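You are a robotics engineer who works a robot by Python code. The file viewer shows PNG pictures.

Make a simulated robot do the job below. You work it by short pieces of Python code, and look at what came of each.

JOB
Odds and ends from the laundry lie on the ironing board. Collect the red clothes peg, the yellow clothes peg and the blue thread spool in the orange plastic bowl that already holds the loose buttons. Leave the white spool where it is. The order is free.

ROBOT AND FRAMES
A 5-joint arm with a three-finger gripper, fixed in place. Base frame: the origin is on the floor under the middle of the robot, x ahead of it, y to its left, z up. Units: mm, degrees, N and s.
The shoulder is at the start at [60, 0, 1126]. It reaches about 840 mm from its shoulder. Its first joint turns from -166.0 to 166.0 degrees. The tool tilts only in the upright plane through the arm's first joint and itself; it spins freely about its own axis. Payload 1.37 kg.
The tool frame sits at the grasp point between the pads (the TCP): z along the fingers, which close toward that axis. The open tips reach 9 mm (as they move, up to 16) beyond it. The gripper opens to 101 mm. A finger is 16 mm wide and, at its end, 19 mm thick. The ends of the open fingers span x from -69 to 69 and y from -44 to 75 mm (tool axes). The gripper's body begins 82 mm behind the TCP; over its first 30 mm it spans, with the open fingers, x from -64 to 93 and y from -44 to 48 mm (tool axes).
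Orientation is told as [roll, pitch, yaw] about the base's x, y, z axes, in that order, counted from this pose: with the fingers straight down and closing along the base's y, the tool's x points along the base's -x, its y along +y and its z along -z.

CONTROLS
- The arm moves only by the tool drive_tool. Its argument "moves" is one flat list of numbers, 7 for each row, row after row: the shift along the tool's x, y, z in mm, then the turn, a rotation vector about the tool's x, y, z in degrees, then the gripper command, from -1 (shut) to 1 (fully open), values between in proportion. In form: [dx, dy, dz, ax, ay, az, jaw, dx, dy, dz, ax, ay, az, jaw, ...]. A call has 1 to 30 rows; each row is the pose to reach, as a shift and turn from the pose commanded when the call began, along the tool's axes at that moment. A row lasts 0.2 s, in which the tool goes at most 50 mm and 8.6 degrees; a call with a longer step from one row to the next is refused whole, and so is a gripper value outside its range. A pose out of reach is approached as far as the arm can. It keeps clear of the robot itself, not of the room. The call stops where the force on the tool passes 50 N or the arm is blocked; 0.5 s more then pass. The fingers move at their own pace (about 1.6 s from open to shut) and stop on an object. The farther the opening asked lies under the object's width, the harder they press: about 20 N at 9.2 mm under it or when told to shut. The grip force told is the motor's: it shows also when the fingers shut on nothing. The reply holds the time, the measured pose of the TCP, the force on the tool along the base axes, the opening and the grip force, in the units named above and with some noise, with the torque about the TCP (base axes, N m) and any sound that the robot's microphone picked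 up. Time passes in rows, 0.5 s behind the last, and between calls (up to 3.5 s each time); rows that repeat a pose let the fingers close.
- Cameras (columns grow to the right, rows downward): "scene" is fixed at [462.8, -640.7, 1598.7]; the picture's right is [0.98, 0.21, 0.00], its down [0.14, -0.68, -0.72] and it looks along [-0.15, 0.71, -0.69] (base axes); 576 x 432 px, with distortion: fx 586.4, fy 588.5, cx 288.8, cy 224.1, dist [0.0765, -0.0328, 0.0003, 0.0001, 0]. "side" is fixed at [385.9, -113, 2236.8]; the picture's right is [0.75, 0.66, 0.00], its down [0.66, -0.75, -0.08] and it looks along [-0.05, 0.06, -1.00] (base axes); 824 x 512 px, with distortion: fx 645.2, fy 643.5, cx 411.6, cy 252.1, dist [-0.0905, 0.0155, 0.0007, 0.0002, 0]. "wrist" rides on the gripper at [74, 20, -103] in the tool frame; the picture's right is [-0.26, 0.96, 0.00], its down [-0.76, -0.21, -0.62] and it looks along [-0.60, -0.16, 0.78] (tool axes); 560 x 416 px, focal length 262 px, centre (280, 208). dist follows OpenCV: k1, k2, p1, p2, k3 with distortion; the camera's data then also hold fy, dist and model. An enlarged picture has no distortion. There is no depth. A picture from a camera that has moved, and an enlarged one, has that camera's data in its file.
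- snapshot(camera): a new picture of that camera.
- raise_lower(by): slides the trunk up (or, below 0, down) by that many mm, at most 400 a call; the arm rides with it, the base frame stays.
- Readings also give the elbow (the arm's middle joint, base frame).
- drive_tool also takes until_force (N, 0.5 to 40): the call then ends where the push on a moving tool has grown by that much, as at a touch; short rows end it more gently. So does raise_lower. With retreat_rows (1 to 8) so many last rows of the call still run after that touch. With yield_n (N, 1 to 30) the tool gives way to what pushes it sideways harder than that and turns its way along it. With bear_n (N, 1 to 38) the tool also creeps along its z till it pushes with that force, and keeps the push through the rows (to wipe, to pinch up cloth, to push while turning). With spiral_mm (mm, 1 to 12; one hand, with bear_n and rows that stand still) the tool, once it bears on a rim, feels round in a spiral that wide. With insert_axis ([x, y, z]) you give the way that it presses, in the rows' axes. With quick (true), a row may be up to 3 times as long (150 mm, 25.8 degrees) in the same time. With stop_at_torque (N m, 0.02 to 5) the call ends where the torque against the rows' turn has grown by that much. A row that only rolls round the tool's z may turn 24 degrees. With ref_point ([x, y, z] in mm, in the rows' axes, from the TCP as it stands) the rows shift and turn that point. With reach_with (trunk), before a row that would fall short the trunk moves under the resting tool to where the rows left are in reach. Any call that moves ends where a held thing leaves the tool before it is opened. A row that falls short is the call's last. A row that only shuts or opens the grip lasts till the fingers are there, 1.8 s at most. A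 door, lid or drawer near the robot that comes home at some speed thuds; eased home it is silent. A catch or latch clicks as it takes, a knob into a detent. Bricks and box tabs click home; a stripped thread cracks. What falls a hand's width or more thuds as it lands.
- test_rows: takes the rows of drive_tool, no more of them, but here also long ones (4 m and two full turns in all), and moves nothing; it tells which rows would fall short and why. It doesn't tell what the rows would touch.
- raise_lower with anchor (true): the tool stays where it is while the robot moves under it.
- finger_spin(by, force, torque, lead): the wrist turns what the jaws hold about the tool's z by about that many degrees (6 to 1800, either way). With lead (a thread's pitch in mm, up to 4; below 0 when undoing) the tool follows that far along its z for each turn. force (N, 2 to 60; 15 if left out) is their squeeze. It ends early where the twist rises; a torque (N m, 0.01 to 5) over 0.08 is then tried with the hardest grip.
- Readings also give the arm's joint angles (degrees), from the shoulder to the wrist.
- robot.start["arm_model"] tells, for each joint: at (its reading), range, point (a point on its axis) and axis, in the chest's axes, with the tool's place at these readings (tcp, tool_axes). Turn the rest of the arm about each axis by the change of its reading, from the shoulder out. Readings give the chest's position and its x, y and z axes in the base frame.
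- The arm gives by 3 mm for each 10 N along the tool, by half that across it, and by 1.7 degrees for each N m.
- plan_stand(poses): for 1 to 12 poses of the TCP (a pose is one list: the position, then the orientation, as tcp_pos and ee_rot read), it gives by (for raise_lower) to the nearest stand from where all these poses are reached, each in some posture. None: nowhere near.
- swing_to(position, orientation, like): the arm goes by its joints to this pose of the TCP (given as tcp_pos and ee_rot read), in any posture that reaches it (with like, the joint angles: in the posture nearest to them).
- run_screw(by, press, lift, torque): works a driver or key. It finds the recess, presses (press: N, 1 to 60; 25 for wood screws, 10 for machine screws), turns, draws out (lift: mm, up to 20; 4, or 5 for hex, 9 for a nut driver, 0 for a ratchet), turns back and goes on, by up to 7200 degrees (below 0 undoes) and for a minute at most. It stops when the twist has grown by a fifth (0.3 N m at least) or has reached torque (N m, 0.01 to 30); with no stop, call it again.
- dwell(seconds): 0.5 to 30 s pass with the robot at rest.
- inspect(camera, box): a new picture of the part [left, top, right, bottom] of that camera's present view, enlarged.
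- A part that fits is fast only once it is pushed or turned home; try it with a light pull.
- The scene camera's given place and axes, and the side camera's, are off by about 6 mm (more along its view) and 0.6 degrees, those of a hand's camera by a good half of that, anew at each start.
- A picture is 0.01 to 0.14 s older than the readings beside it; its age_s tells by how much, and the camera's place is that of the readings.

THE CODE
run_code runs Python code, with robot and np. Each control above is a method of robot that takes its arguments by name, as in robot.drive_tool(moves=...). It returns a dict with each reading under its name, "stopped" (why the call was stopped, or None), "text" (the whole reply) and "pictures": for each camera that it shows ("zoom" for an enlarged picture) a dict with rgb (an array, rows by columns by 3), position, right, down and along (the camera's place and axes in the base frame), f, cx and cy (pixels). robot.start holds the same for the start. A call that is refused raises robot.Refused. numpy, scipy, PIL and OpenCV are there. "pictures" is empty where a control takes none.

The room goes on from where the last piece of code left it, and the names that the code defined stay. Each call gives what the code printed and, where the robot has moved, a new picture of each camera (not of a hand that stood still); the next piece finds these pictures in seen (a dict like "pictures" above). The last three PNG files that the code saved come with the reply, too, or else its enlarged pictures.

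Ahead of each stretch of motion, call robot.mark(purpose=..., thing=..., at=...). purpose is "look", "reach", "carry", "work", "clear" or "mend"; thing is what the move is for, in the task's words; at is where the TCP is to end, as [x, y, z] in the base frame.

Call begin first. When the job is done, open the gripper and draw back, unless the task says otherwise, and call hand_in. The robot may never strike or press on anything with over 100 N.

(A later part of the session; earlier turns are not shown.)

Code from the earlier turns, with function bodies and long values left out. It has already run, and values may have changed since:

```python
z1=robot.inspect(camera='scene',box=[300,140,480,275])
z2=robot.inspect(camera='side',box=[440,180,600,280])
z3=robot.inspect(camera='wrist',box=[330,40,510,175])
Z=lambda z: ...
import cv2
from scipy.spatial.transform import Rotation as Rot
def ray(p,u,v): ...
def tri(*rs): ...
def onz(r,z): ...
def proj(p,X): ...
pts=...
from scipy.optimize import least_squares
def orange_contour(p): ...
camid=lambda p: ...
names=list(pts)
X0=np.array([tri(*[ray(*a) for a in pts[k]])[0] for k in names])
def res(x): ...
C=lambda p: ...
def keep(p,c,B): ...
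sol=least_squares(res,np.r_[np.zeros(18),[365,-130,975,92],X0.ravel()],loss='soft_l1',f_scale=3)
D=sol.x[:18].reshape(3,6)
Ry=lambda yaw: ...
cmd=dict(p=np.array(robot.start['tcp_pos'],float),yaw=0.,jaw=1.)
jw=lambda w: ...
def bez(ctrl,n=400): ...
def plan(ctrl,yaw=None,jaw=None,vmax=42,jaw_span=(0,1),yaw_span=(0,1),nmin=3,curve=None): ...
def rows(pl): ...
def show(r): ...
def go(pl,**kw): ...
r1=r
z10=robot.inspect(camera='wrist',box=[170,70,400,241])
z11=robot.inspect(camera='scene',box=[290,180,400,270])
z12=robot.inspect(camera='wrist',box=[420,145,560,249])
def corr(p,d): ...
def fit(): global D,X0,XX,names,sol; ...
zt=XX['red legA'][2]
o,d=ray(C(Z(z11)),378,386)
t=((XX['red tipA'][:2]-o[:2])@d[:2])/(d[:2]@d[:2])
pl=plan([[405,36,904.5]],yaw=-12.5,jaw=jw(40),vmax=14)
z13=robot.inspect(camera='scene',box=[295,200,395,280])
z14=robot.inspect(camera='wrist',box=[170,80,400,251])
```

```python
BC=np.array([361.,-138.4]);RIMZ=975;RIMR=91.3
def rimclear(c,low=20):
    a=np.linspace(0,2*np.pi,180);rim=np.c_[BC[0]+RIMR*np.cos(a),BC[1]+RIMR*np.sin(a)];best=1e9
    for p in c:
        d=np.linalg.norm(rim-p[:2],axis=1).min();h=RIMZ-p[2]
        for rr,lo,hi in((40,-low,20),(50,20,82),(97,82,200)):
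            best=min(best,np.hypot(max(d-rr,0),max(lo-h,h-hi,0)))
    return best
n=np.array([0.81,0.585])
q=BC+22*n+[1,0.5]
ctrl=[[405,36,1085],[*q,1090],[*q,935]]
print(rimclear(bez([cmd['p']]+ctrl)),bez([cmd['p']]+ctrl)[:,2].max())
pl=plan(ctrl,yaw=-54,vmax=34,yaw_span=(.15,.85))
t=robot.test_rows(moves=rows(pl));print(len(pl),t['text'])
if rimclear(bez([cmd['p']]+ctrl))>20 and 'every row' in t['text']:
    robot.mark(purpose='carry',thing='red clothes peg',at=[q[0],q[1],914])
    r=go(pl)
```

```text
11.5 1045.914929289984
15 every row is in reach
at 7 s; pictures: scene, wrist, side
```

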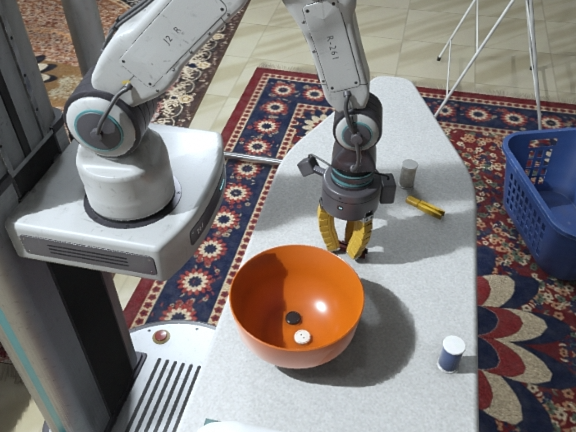

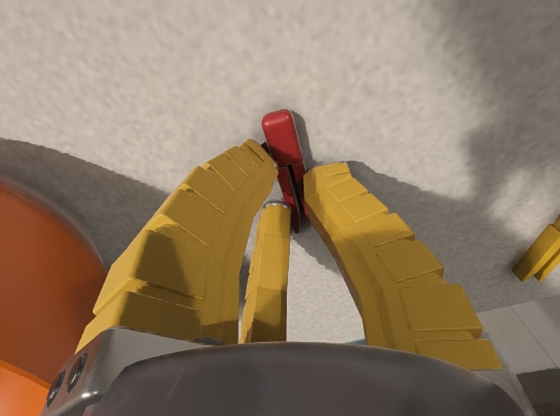

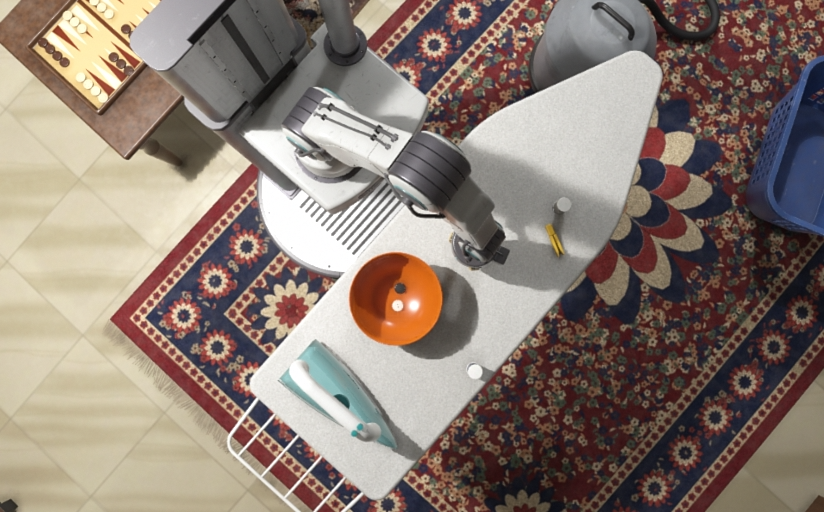

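```python
for H in (1040,1050,1060):
    ctrl=[[405,36,H],[405,36,H],[q[0]-5,q[1]-8,H+10],[q[0]-5,q[1]-8,H],[*q,935]]
    c=bez([cmd['p']]+ctrl);print(H,rimclear(c),c[:,2].max(),rimclear(c[-1:]),rimclear(c[:330]))
    if rimclear(c[:330])>22:break
pl=plan(ctrl,yaw=-54,vmax=34,yaw_span=(.15,.85))
t=robot.test_rows(moves=rows(pl));print(len(pl),t['text'])
if rimclear(c)>17 and 'every row' in t['text']:
    robot.mark(purpose='carry',thing='red clothes peg',at=[q[0],q[1],914])
    r=go(pl)
```

```text
1040 11.5 1035.800702529149 18.217397288479745 11.5
1050 11.5 1045.1615738415685 18.217397288479745 11.5
1060 11.5 1054.525217823349 18.217397288479745 11.5
17 every row is in reach
at 7 s; pictures: scene, wrist, side
```

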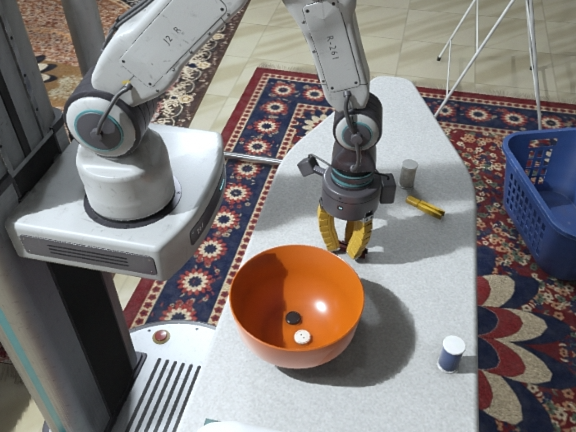

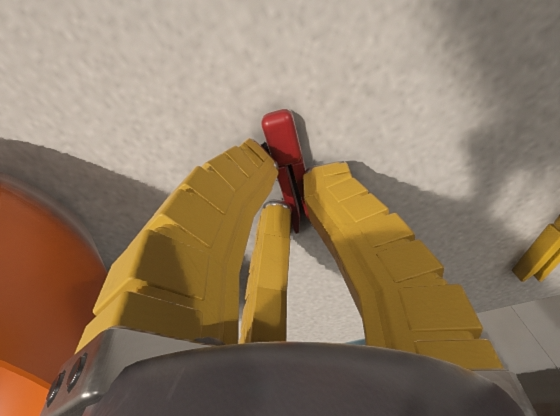

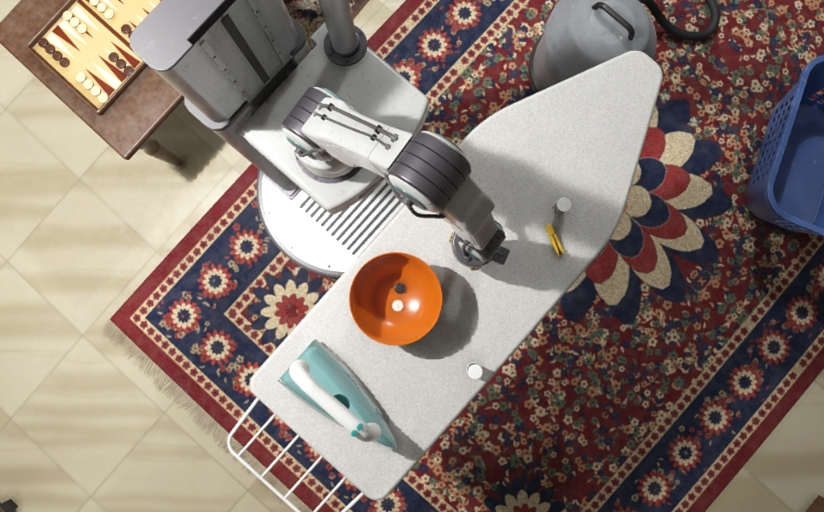

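```python
H=1040
ctrl=[[405,36,H],[405,36,H],[q[0]-5,q[1]-8,H+10],[q[0]-5,q[1]-8,H],[*q,935]]
c=bez([cmd['p']]+ctrl);print([round(rimclear(c[i:i+20])) for i in range(0,400,20)])
pl=plan(ctrl,yaw=-54,vmax=34,yaw_span=(.15,.85))
if rimclear(c[20:])>17:
    robot.mark(purpose='carry',thing='red clothes peg',at=[q[0],q[1],914])
    r=go(pl)
```

```text
[12, 37, 37, 39, 34, 31, 31, 32, 36, 39, 41, 39, 36, 32, 31, 29, 29, 30, 20, 18]
{'stopped': 'stopped in row 3: the held thing left the tool; the commanded pose is now the measured one', 'clock': 8.3, 'tcp_pos': [405.0, 34.5, 935.1], 'ee_rot': [-0.1, 0.2, -12.7], 'force': [-0.1, -0.7, 1.4], 'grip_width': 0.0, 'grip_force': 16.0} []
at 8 s; pictures: scene, wrist, side
```

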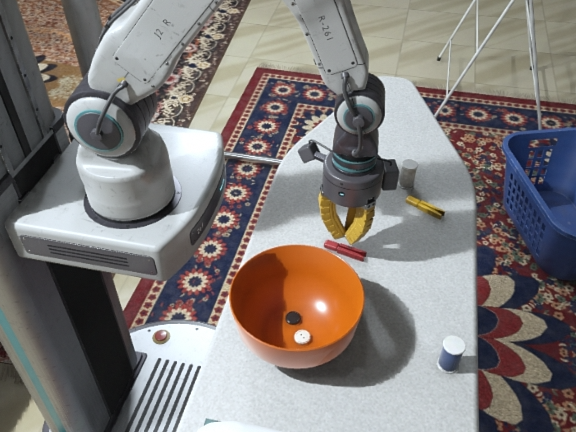

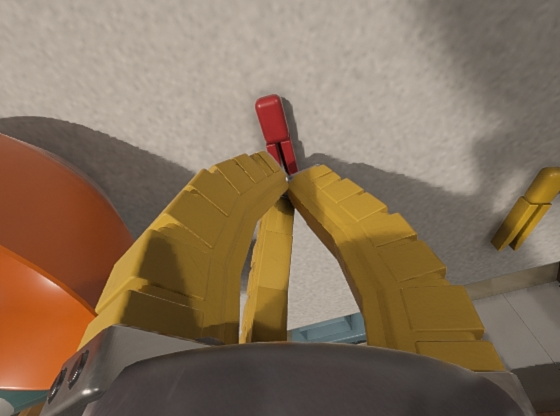

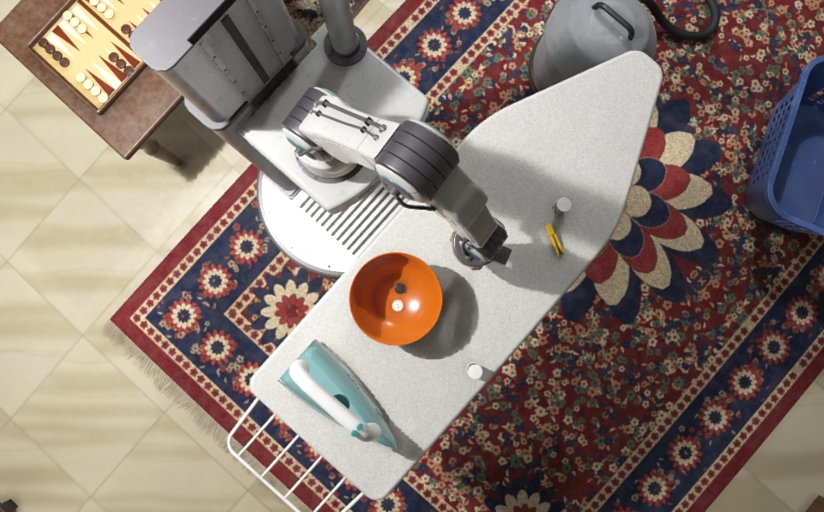

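```python
cmd['yaw']=r['ee_rot'][2];r3=r
z15=robot.inspect(camera='scene',box=[300,195,396,267])
z16=robot.inspect(camera='wrist',box=[205,85,375,211])
```

```text
at 8 s; pictures: 032_zoom.png, 033_zoom.png
```

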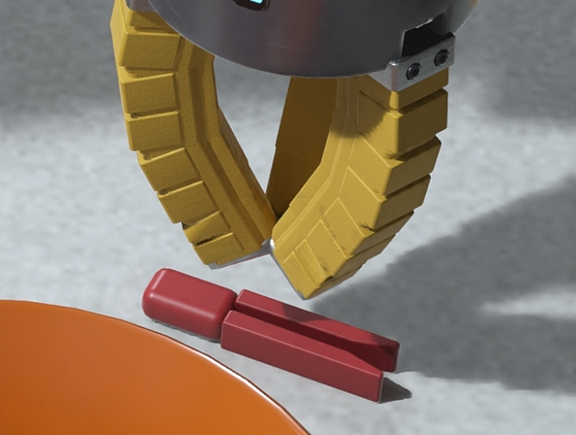

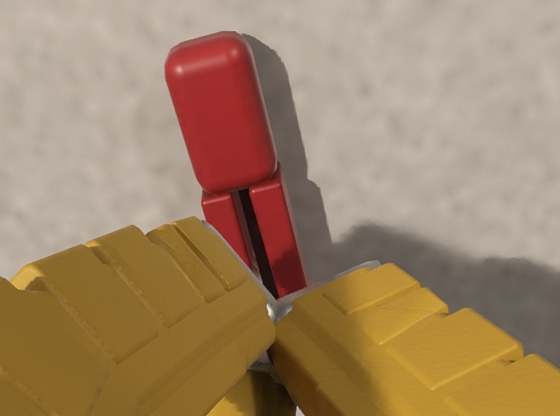

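```python
def tool(X,r):return Ry(r['ee_rot'][2]).T@(X-np.array(r['tcp_pos']))
for nm,a,b in [('meet',(270,246),(274,308)),('A heel near corner',(210,267),(190,217))]:
    X,e=tri(ray(C(Z(z15)),*a),ray(C(Z(z16)),*b));print(nm,tool(X,r3),e)
r2=dict(tcp_pos=[404.5,36.4,906.0],ee_rot=[0,0,-12.7])
for nm,a,b in [('A edge',(258,264),(260,207)),('C edge',(299,281),(268,297)),('A heel',(196,277),(193,142)),('tipA',(399,297),(309,372)),('legB',(272,220),(321,194))]:
    X,e=tri(ray(C(Z(z13)),*a),ray(C(Z(z14)),*b));print(nm,tool(X,r2),X,e)
for nm,a,b in [('legA',(224,322),(203,200)),('legB',(243,290),(280,179)),('head',(190,291),(222,113))]:
    X,e=tri(ray(C(Z(z15)),*a),ray(C(Z(z16)),*b));print(nm,tool(X,r3),X,e)
print([onz(ray(C(Z(z15)),*a),897) for a in[(382,375),(398,345)]],onz(ray(C(Z(z16)),204,52),897))
```

```text
meet [ 1.55  4.11 12.78] [1.1, 1.1]
A heel near corner [15.96 -4.79 19.65] [0.0, 0.0]
A edge [ 7.76  1.07 15.74] [397.17  39.15 890.26] [0.7, 0.7]
C edge [-9.14 -3.66  9.43] [412.61  30.83 896.57] [3.1, 3.1]
A heel [23.86 -8.75 19.67] [379.3   33.1  886.33] [0.7, 0.7]
tipA [-36.87   1.23   9.8 ] [440.74  29.49 896.2 ] [0.6, 0.6]
legB [ 9.65 14.92 10.46] [398.37  53.08 895.54] [0.2, 0.2]
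legA [10.34 -5.35 38.01] [393.74  31.56 897.09] [0.1, 0.1]
legB [10.35  8.72 38.49] [396.82  45.28 896.61] [0.1, 0.1]
head [23.74  2.29 38.98] [382.34  41.95 896.12] [0.2, 0.2]
[array([438.33,  21.62, 897.  ]), array([441.12,  33.66, 897.  ])] [372.05  44.29 897.  ]
at 8 s; pictures: none, as the robot has not moved
```

```python
print({k:z14.get(k) for k in('grip_width','grip_force','force','tcp_pos')})
pts['meet']=[(Z(z15),272,245),(Z(z16),275,322)]
pts['heel']=[(Z(z15),210,267),(Z(z16),190,217)]
pts['r2 legA']=[(Z(z15),224,322),(Z(z16),203,200)]
pts['r2 legB']=[(Z(z15),243,290),(Z(z16),280,179)]
res0=res
def res(x):
    X=dict(zip(names,x[22:].reshape(-1,3)))
    return np.r_[res0(x),(X['meet'][:2]-r3['tcp_pos'][:2])/0.7,(r3['tcp_pos'][2]-16-X['heel'][2])/1.0]
fit()
zt=XX['r2 legA'][2]
tips=[onz(ray(C(Z(z15)),*a),zt) for a in[(382,375),(398,345)]]
root=(XX['r2 legA']+XX['r2 legB'])/2;d=np.mean(tips,0)-root;print(root,d,np.degrees(np.arctan2(d[1],d[0])))
```

```text
{'grip_width': None, 'grip_force': None, 'force': None, 'tcp_pos': None}
[[-2.6   2.14 -3.76 -0.16 -0.17  0.56]
 [ 0.05 -2.49 -0.31 -0.36 -0.04 -0.07]
 [-2.38  4.51 -1.16  0.16 -0.12 -0.12]] 27.91723339250623
bowl [ 360.93 -141.07  978.19   90.89]
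white top [490.35 229.1  937.46] [1.23 1.41 1.88]
yel head [505.97 179.09 897.43] [1.16 1.33 1.88]
yel tipA [555.73 146.77 899.32] [1.16 1.19 1.57]
red head [382.04  41.68 898.41] [0.94 1.01 1.49]
red tipA [438.16  22.96 899.26] [0.95 0.99 1.41]
red tipB [440.61  35.02 900.02] [0.95 1.   1.42]
blue top [ 576.32 -146.2   937.15] [1.26 1.16 1.8 ]
wbutton [ 372.06 -150.28  895.79] [1.13 1.07 1.91]
bbutton [ 351.17 -120.23  896.49] [1.09 1.08 1.92]
yel tipA bot [556.6  146.77 890.14] [1.31 1.34 1.63]
yel tipB [561.48 157.79 899.42] [1.19 1.23 1.56]
red legA [392.92  32.07 900.1 ] [0.96 1.01 1.56]
red legB [396.16  45.36 899.87] [0.96 1.01 1.58]
yel legB [521.27 179.51 898.52] [1.19 1.25 1.59]
meet [405.03  34.83 926.87] [0.67 0.68 1.52]
heel [388.1   30.29 918.73] [1.02 1.08 0.95]
r2 legA [393.45  28.56 900.11] [1.02 1.08 1.54]
r2 legB [396.53  42.21 899.63] [1.02 1.08 1.57]
[394.99  35.39 899.87] [ 44.43 -10.89   0.24] -13.766746773843868
at 8 s; pictures: none, as the robot has not moved
```

```python
BC=sol.x[18:20].copy();RIMZ=sol.x[20]
robot.mark(purpose='mend',thing='red clothes peg',at=[408.5,27.3,904])
pl=plan([[409,27.5,926],[409,27.5,920],[409,27.5,904]],yaw=-13.3,jaw=jw(31),vmax=5,jaw_span=(0,.01),yaw_span=(0,.5))
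r=go(pl,until_force=3);r4=r
z17=robot.inspect(camera='scene',box=[300,205,396,277])
z18=robot.inspect(camera='wrist',box=[190,95,390,244])
```

```text
{'stopped': None, 'clock': 10.8, 'tcp_pos': [409.3, 28.1, 903.6], 'ee_rot': [-0.1, 0.2, -13.2], 'force': [-0.4, 0.0, -0.4], 'grip_width': 30.6, 'grip_force': 3.4} []
at 11 s; pictures: scene, wrist, side, 035_zoom.png, 036_zoom.png
```

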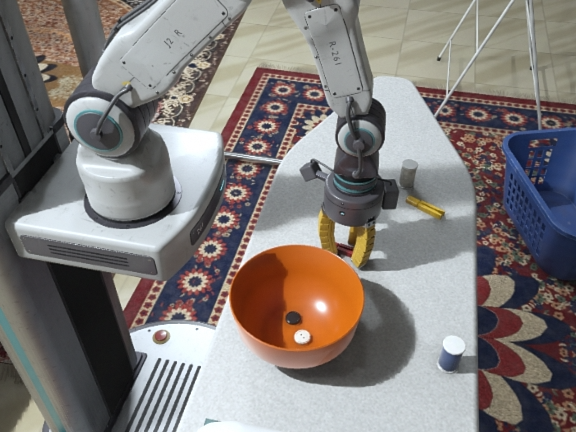

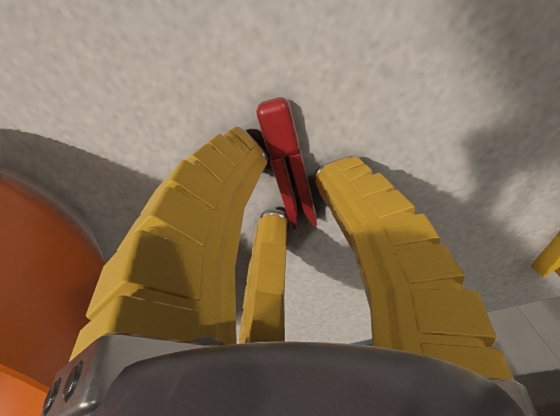

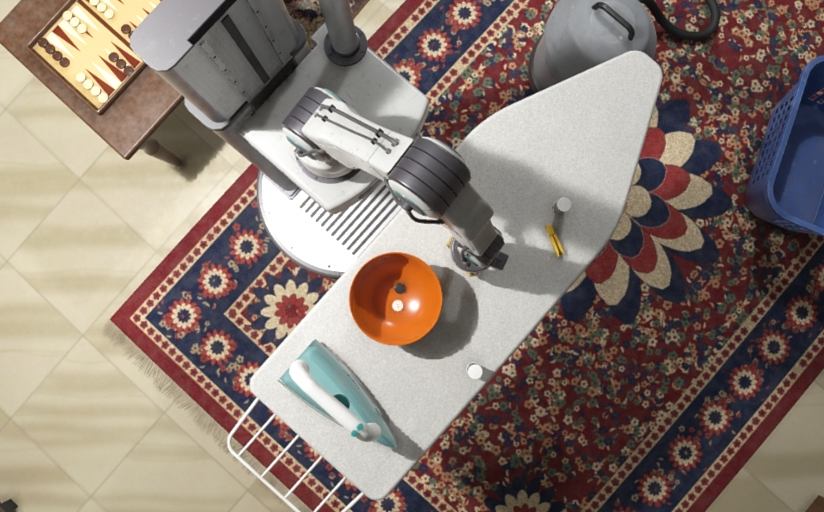

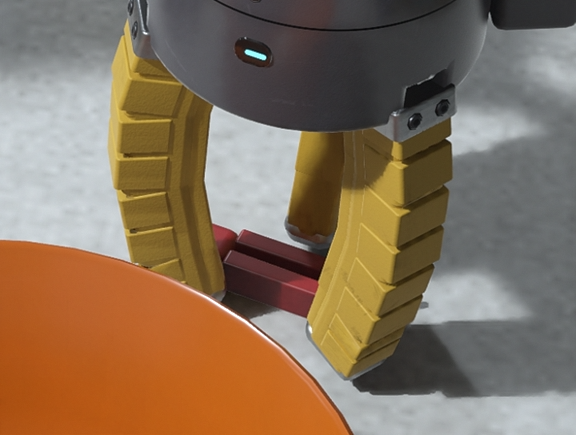

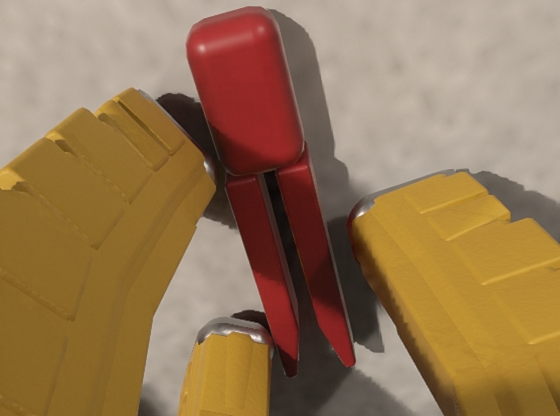

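```python
p0=cmd['p'].copy()
robot.mark(purpose='mend',thing='red clothes peg',at=[409,27.3,900])
pl=[(p0+[0,-min(i,3)*.3,-i*1.0],cmd['yaw'],cmd['jaw']) for i in range(1,9)]
r=go(pl,until_force=2.5);r4=r
z17=robot.inspect(camera='scene',box=[300,205,396,277])
z18=robot.inspect(camera='wrist',box=[190,95,390,244])
```

```text
{'stopped': "stopped in row 7: the force on the tool changed by as much as was asked; the commanded pose now lies on the row's line, as far along as the tool got", 'clock': 12.6, 'tcp_pos': [410.1, 26.4, 899.8], 'ee_rot': [-0.1, 0.1, -13.2], 'force': [0.8, -0.1, 0.2], 'grip_width': 30.6, 'grip_force': 4.1} []
at 13 s; pictures: scene, wrist, side, 039_zoom.png, 040_zoom.png
```

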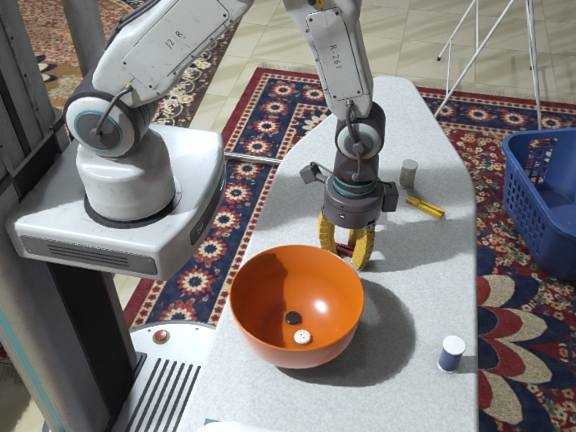

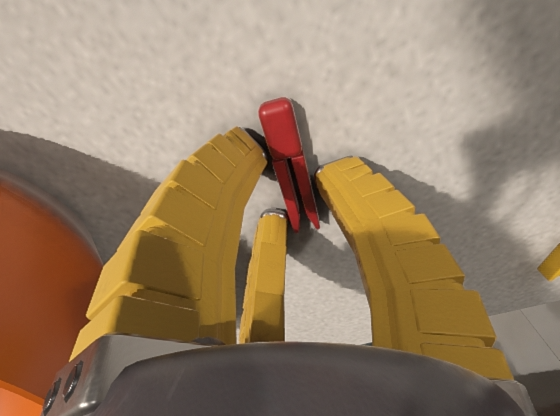

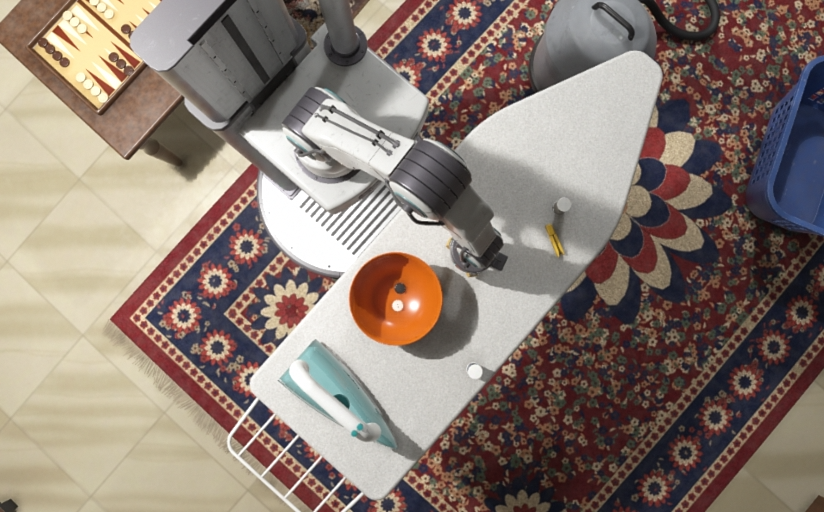

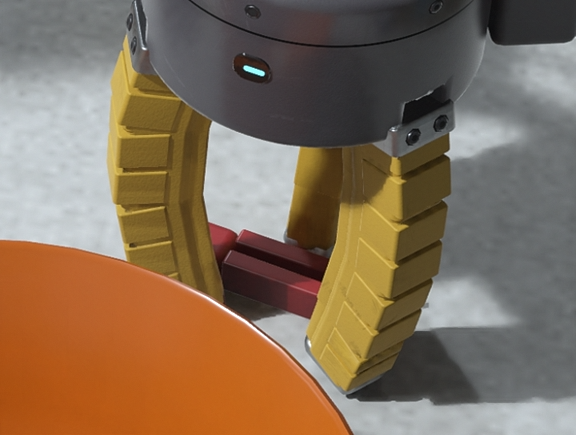

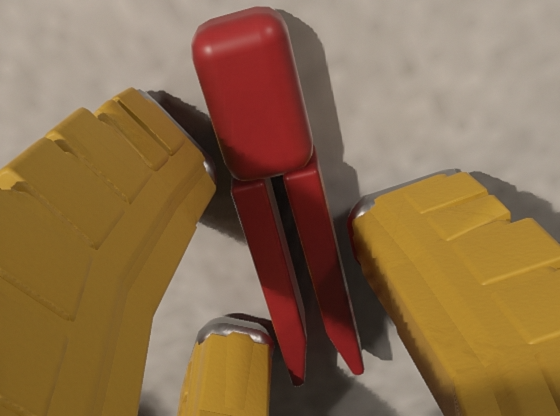

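```python
r=go([(cmd['p'],cmd['yaw'],jw(6))]);r5=r
z19=robot.inspect(camera='scene',box=[300,205,396,277])
z20=robot.inspect(camera='wrist',box=[190,95,390,244])
```

```text
{'stopped': None, 'clock': 13.6, 'tcp_pos': [408.4, 27.1, 900.7], 'ee_rot': [-0.1, 0.1, -13.2], 'force': [-0.1, 0.0, 3.4], 'grip_width': 17.6, 'grip_force': 21.9} []
at 14 s; pictures: scene, wrist, side, 043_zoom.png, 044_zoom.png
```

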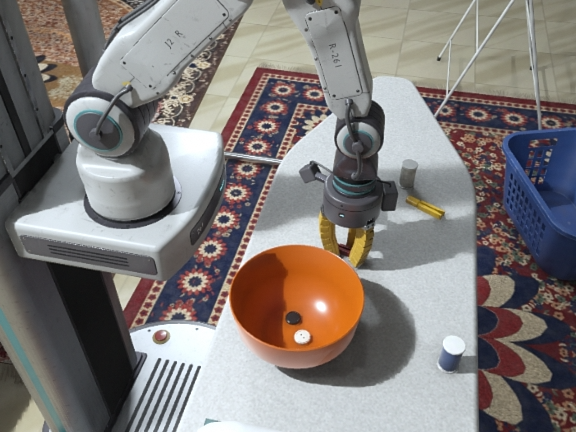

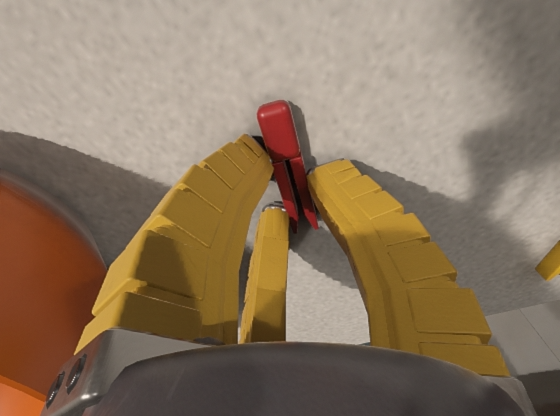

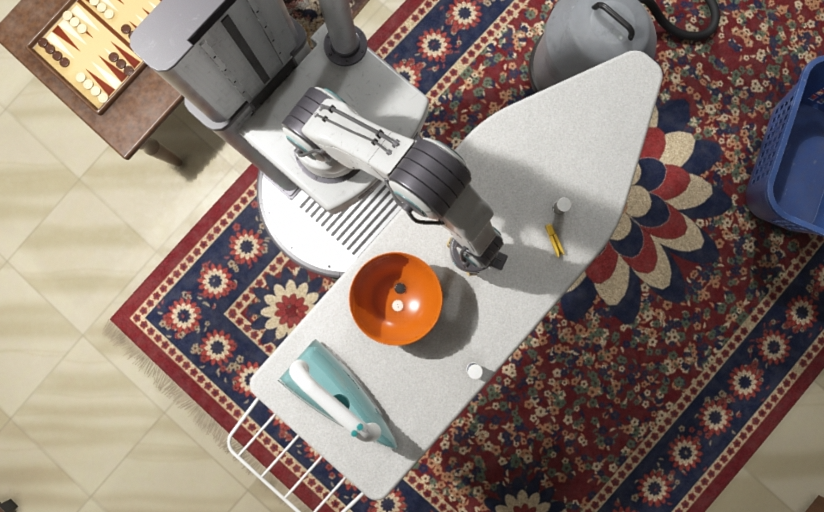

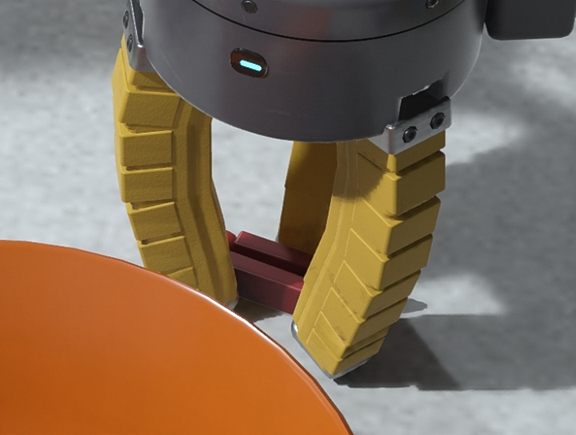

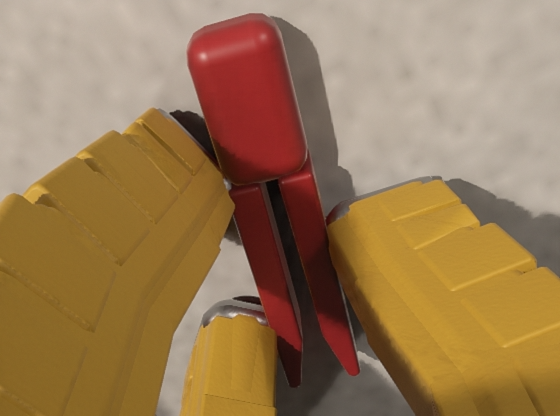

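```python
cmd['p']=np.array([409,26.6,900.])
q=BC+22*n+4.5*np.array([.588,-.809])
H=1042
ctrl=[[409,26.6,H],[409,26.6,H],[q[0]-5,q[1]-8,H+10],[q[0]-5,q[1]-8,H],[*q,928]]
c=bez([cmd['p']]+ctrl);print([round(rimclear(c[i:i+20])) for i in range(0,400,20)])
pl=plan(ctrl,yaw=-54,vmax=32,yaw_span=(.15,.85))
robot.mark(purpose='carry',thing='red clothes peg',at=[q[0],q[1],909])
r=go(pl);r6=r
```

```text
[4, 32, 32, 34, 28, 26, 26, 29, 34, 37, 39, 37, 33, 31, 30, 29, 29, 27, 20, 19]
{'stopped': 'stopped in row 10: the held thing left the tool; the commanded pose is now the measured one', 'clock': 15.9, 'tcp_pos': [389.4, -73.1, 1036.7], 'ee_rot': [0.0, 0.1, -38.5], 'force': [0.4, -0.5, -0.6], 'grip_width': 6.0, 'grip_force': 5.2} []
at 16 s; pictures: scene, wrist, side
```

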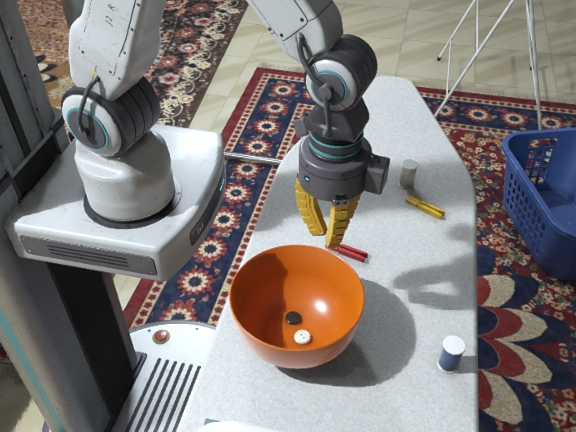

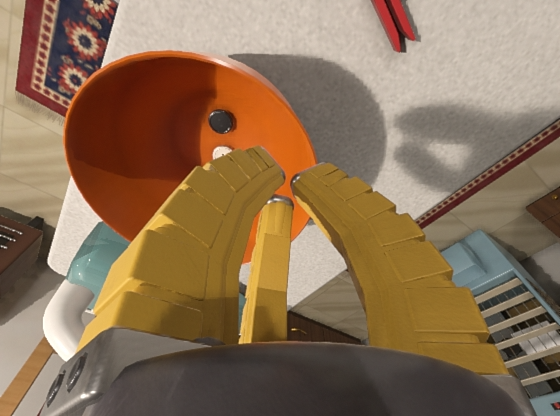

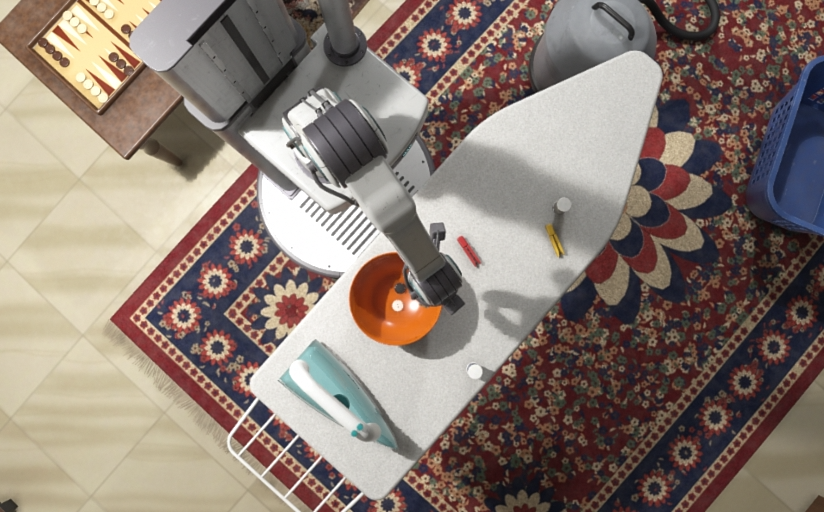

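```python
cmd['yaw']=r['ee_rot'][2]
print(r6['text']);print(r5['text'])
z21=robot.inspect(camera='scene',box=[290,200,386,272])
z22=robot.inspect(camera='side',box=[400,210,538,296])
z23=robot.inspect(camera='wrist',box=[240,140,340,214])
```

```text
clock: 15.9
tcp_pos: [389.4, -73.1, 1036.7]
ee_rot: [0.0, 0.1, -38.5]
force: [0.4, -0.5, -0.6]
ft_torque: [-0.02, -0.02, 0.01]
grip_width: 6.0
grip_force: 5.2
joint angles: [12.6, 17.6, 0.0, 120.0, 0.0, 42.5, 25.9]
elbow: [192.8, -26.6, 1439.0]
joints allow a turn about the tool's z of: [140.0, -190.0]
trunk travel left (down, up): [-525.0, 65.0]
chest position: [-0.7, 0.1, 1130.7]
chest axes: [[1.0, 0.0001, 0.0003], [-0.0001, 1.0, -0.0002], [-0.0003, 0.0002, 1.0]]
stopped in row 10: the held thing left the tool; the commanded pose is now the measured one
clock: 13.6
tcp_pos: [408.4, 27.1, 900.7]
ee_rot: [-0.1, 0.1, -13.2]
force: [-0.1, 0.0, 3.4]
mean force: [0.13, 0.29, 0.78]
ft_torque: [0.05, -0.01, -0.03]
grip_width: 17.6
grip_force: 21.9
joint angles: [-4.2, 38.0, 0.0, 124.0, 0.0, 18.2, 17.4]
elbow: [292.1, 13.7, 1371.0]
joints allow a turn about the tool's z of: [150.0, -190.0]
trunk travel left (down, up): [-525.0, 65.0]
chest position: [0.3, 1.1, 1130.7]
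chest axes: [[1.0, 0.0, 0.0001], [0.0, 1.0, -0.0008], [-0.0001, 0.0008, 1.0]]
at 16 s; pictures: 048_zoom.png, 049_zoom.png, 050_zoom.png
```

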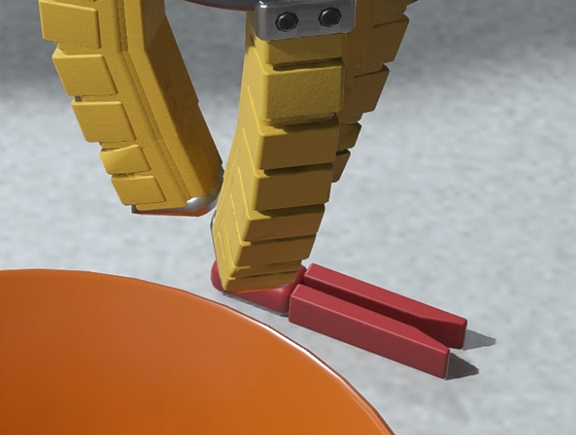

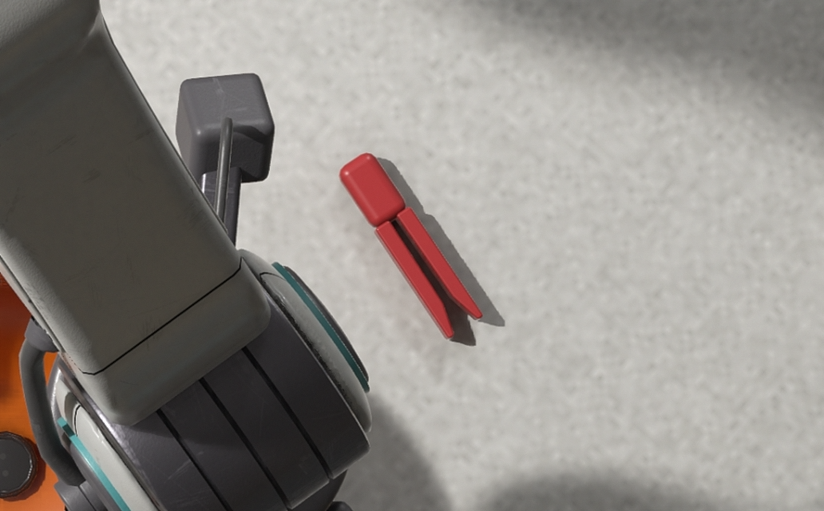

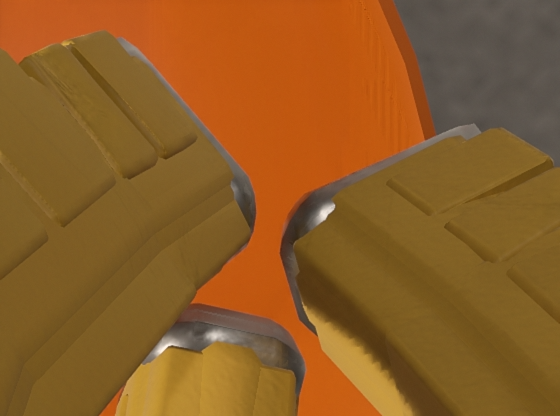

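```python
from PIL import Image
def crop(z,b,s=3,g=0.7):
    im=Z(z)['rgb'][b[1]:b[3],b[0]:b[2]].astype(float)/255
    return cv2.resize((im**g*255).astype(np.uint8),None,fx=s,fy=s,interpolation=cv2.INTER_CUBIC)
b=(190,190,440,420)
Image.fromarray(np.hstack([crop(z17,b),crop(z19,b)])).save('a.png')
b=(150,90,400,400)
Image.fromarray(np.hstack([crop(z18,b),crop(z20,b)])).save('b.png')
Image.fromarray(np.hstack([crop(z13,(180,150,440,380)),crop(z14,(160,150,420,380))])).save('c.png')
zt=899.9
print([onz(ray(C(Z(z21)),*a),zt) for a in[(291,298),(312,264),(448,350),(466,321)]])
print([onz(ray(C(Z(z22)),*a),zt) for a in[(376,229),(408,209),(449,337),(479,317),(353,158)]])
```

```text
[array([395.75,  26.94, 899.9 ]), array([399.32,  40.99, 899.9 ]), array([439.93,  17.2 , 899.9 ]), array([443.31,  28.92, 899.9 ])]
[array([395.48,  28.04, 899.9 ]), array([399.28,  40.81, 899.9 ]), array([439.72,  16.34, 899.9 ]), array([443.  ,  28.62, 899.9 ]), array([372.9 ,  41.58, 899.9 ])]
at 16 s; pictures: a.png, b.png, c.png
```

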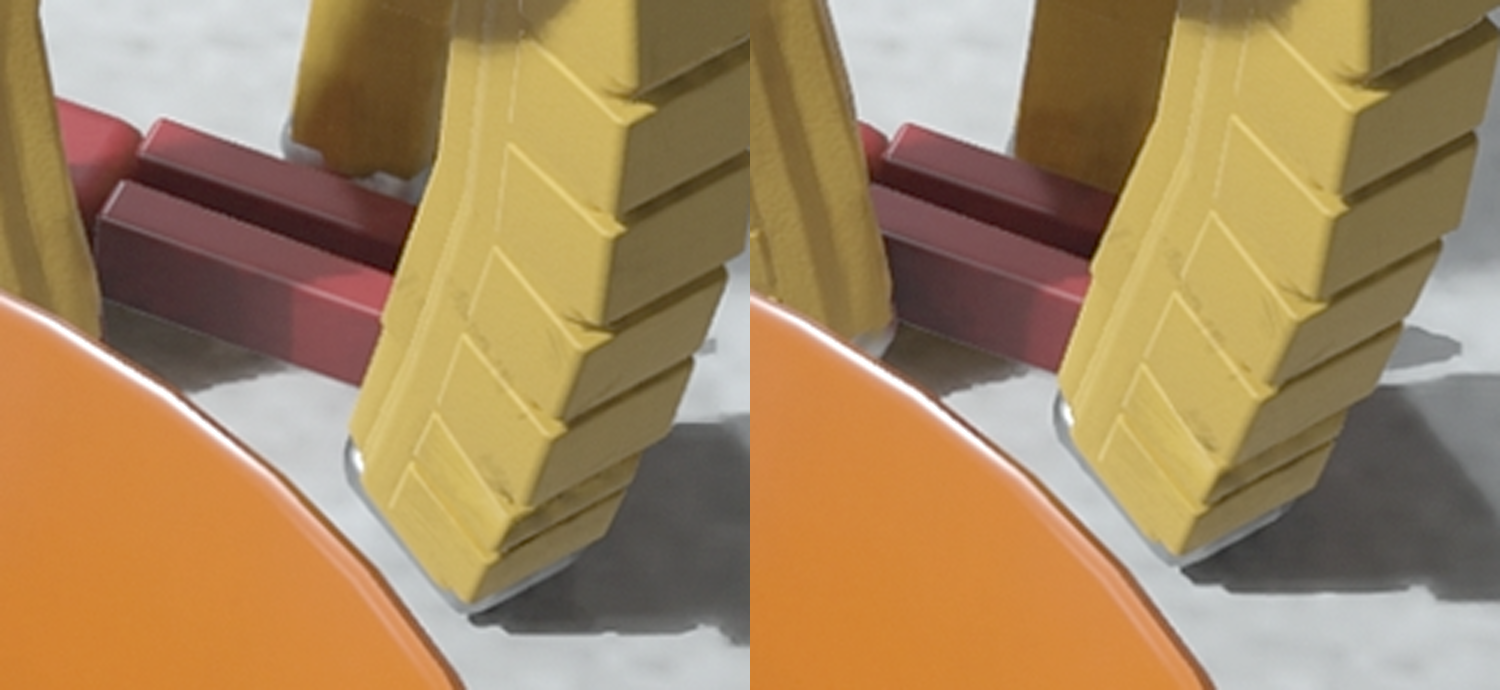

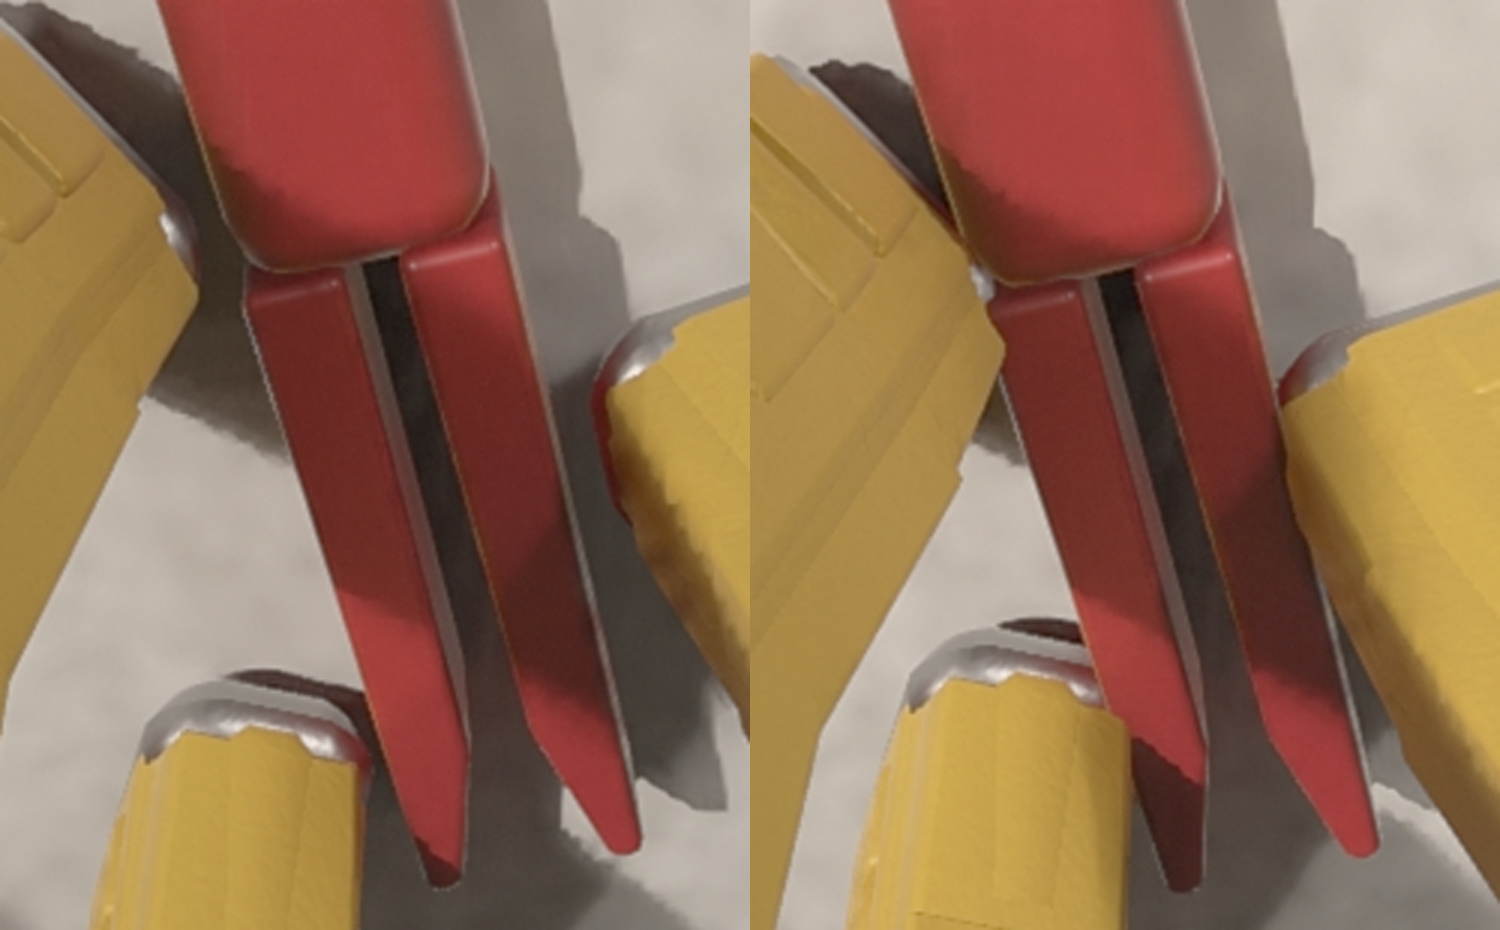

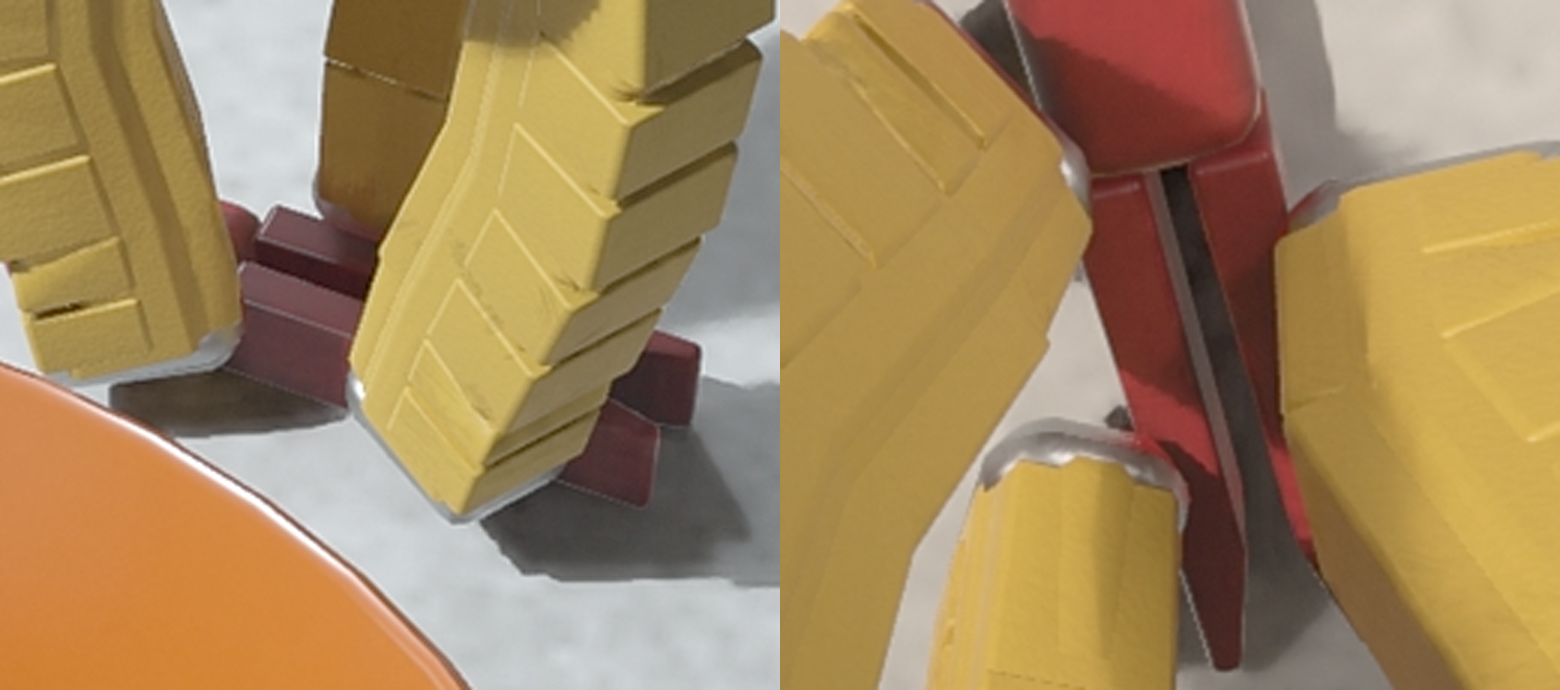

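```python
g=np.array([415.8,24.8])
ctrl=[[g[0],g[1]+4,1045],[*g,1000],[*g,918]]
c=bez([cmd['p']]+ctrl);print([round(rimclear(c[i:i+20])) for i in range(0,400,20)])
robot.mark(purpose='mend',thing='red clothes peg',at=[g[0],g[1],900])
pl=plan(ctrl,yaw=-14.5,jaw=jw(32),vmax=34,jaw_span=(0,.4),yaw_span=(0,.75))
r=go(pl);r7=r
z24=robot.inspect(camera='wrist',box=[190,80,390,229])
```

```text
[39, 39, 39, 37, 35, 34, 33, 33, 33, 34, 35, 36, 38, 39, 35, 33, 33, 33, 33, 22]
{'stopped': None, 'clock': 17.9, 'tcp_pos': [417.6, 24.9, 916.4], 'ee_rot': [-0.2, 0.3, -14.6], 'force': [-0.3, -0.1, -0.5], 'grip_width': 31.8, 'grip_force': 4.0} []
at 18 s; pictures: scene, wrist, side, 052_zoom.png
```

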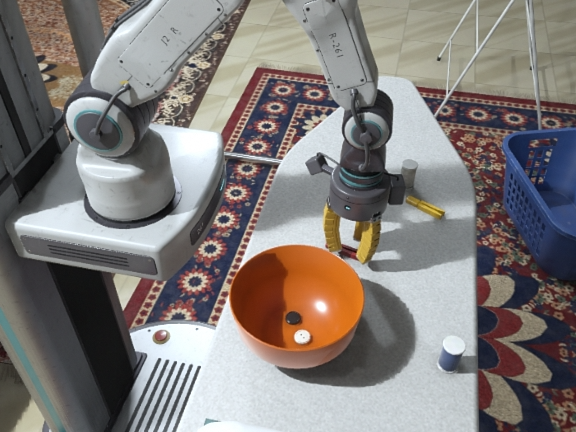

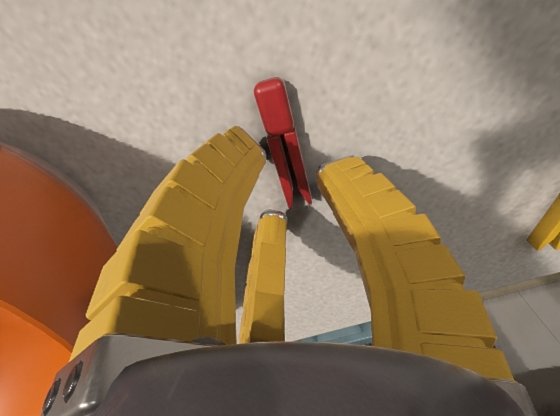

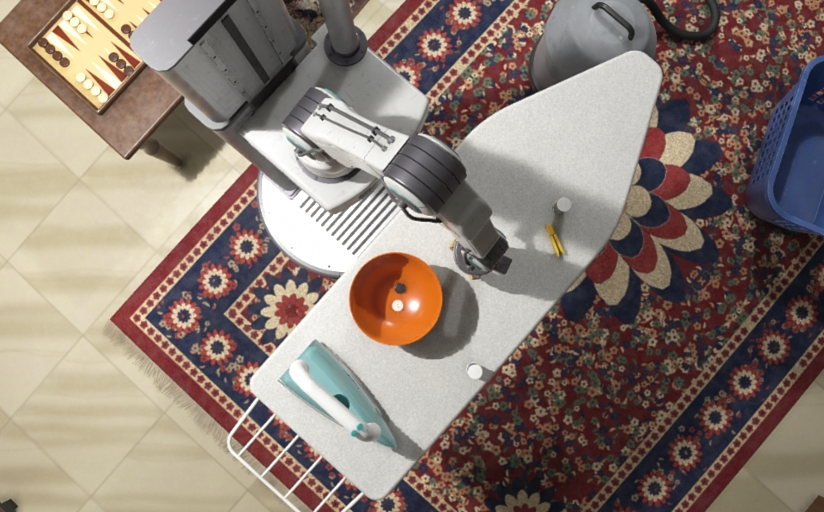

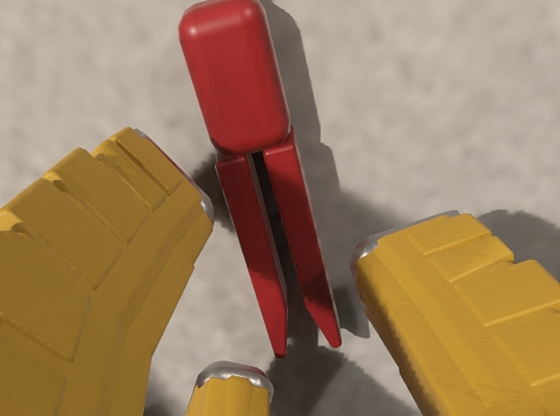

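```python
def pegtool(z,r,L,zt=897.5):
    T=np.array([tool(onz(ray(C(Z(z)),*a),zt),r) for a in L]);root=T[:2].mean(0);tip=T[2:].mean(0)
    print('root',root,'tip',tip,'width',np.linalg.norm(T[0]-T[1]),'ang',np.degrees(np.arctan2(tip[1]-root[1],root[0]-tip[0])))
pegtool(z18,r4,[(232,188),(316,171),(298,384),(358,373)])
pegtool(z20,r5,[(231,193),(312,175),(295,385),(354,374)])
pegtool(z24,r7,[(216,163),(296,145),(281,357),(338,346)])
```

```text
root [14.15  5.04  2.3 ] tip [-32.28   4.62   2.3 ] width 14.205394442737237 ang -0.5179103693056049
root [13.11  3.72  3.2 ] tip [-33.06   3.22   3.2 ] width 13.945418156101079 ang -0.6118647005681035
root [20.67  4.27 18.9 ] tip [-25.44   3.83  18.9 ] width 14.754214459626942 ang -0.5436430522760911
at 18 s; pictures: none, as the robot has not moved
```

```python
p0=cmd['p'].copy()
pl=[(p0+[0,0,-d],-14.8,cmd['jaw']) for d in (3,7,11,14,16,17.5,18.5,19.5,20.5,21.5)]
r=go(pl,until_force=2.5)
r=go([(cmd['p'],cmd['yaw'],jw(17.5))]);r8=r
z25=robot.inspect(camera='scene',box=[300,205,396,277])
z26=robot.inspect(camera='wrist',box=[190,95,390,244])
```

```text
{'stopped': "stopped in row 9: the force on the tool changed by as much as was asked; the commanded pose now lies on the row's line, as far along as the tool got", 'clock': 20.2, 'tcp_pos': [416.6, 23.6, 901.0], 'ee_rot': [-0.1, 0.2, -14.6], 'force': [-0.2, -0.2, 0.0], 'grip_width': 31.8, 'grip_force': 3.8} []
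{'stopped': None, 'clock': 20.9, 'tcp_pos': [416.4, 25.8, 901.6], 'ee_rot': [-0.1, 0.2, -14.6], 'force': [-0.2, 0.4, 0.9], 'grip_width': 20.4, 'grip_force': 11.2} []
at 21 s; pictures: scene, wrist, side, 056_zoom.png, 057_zoom.png
```

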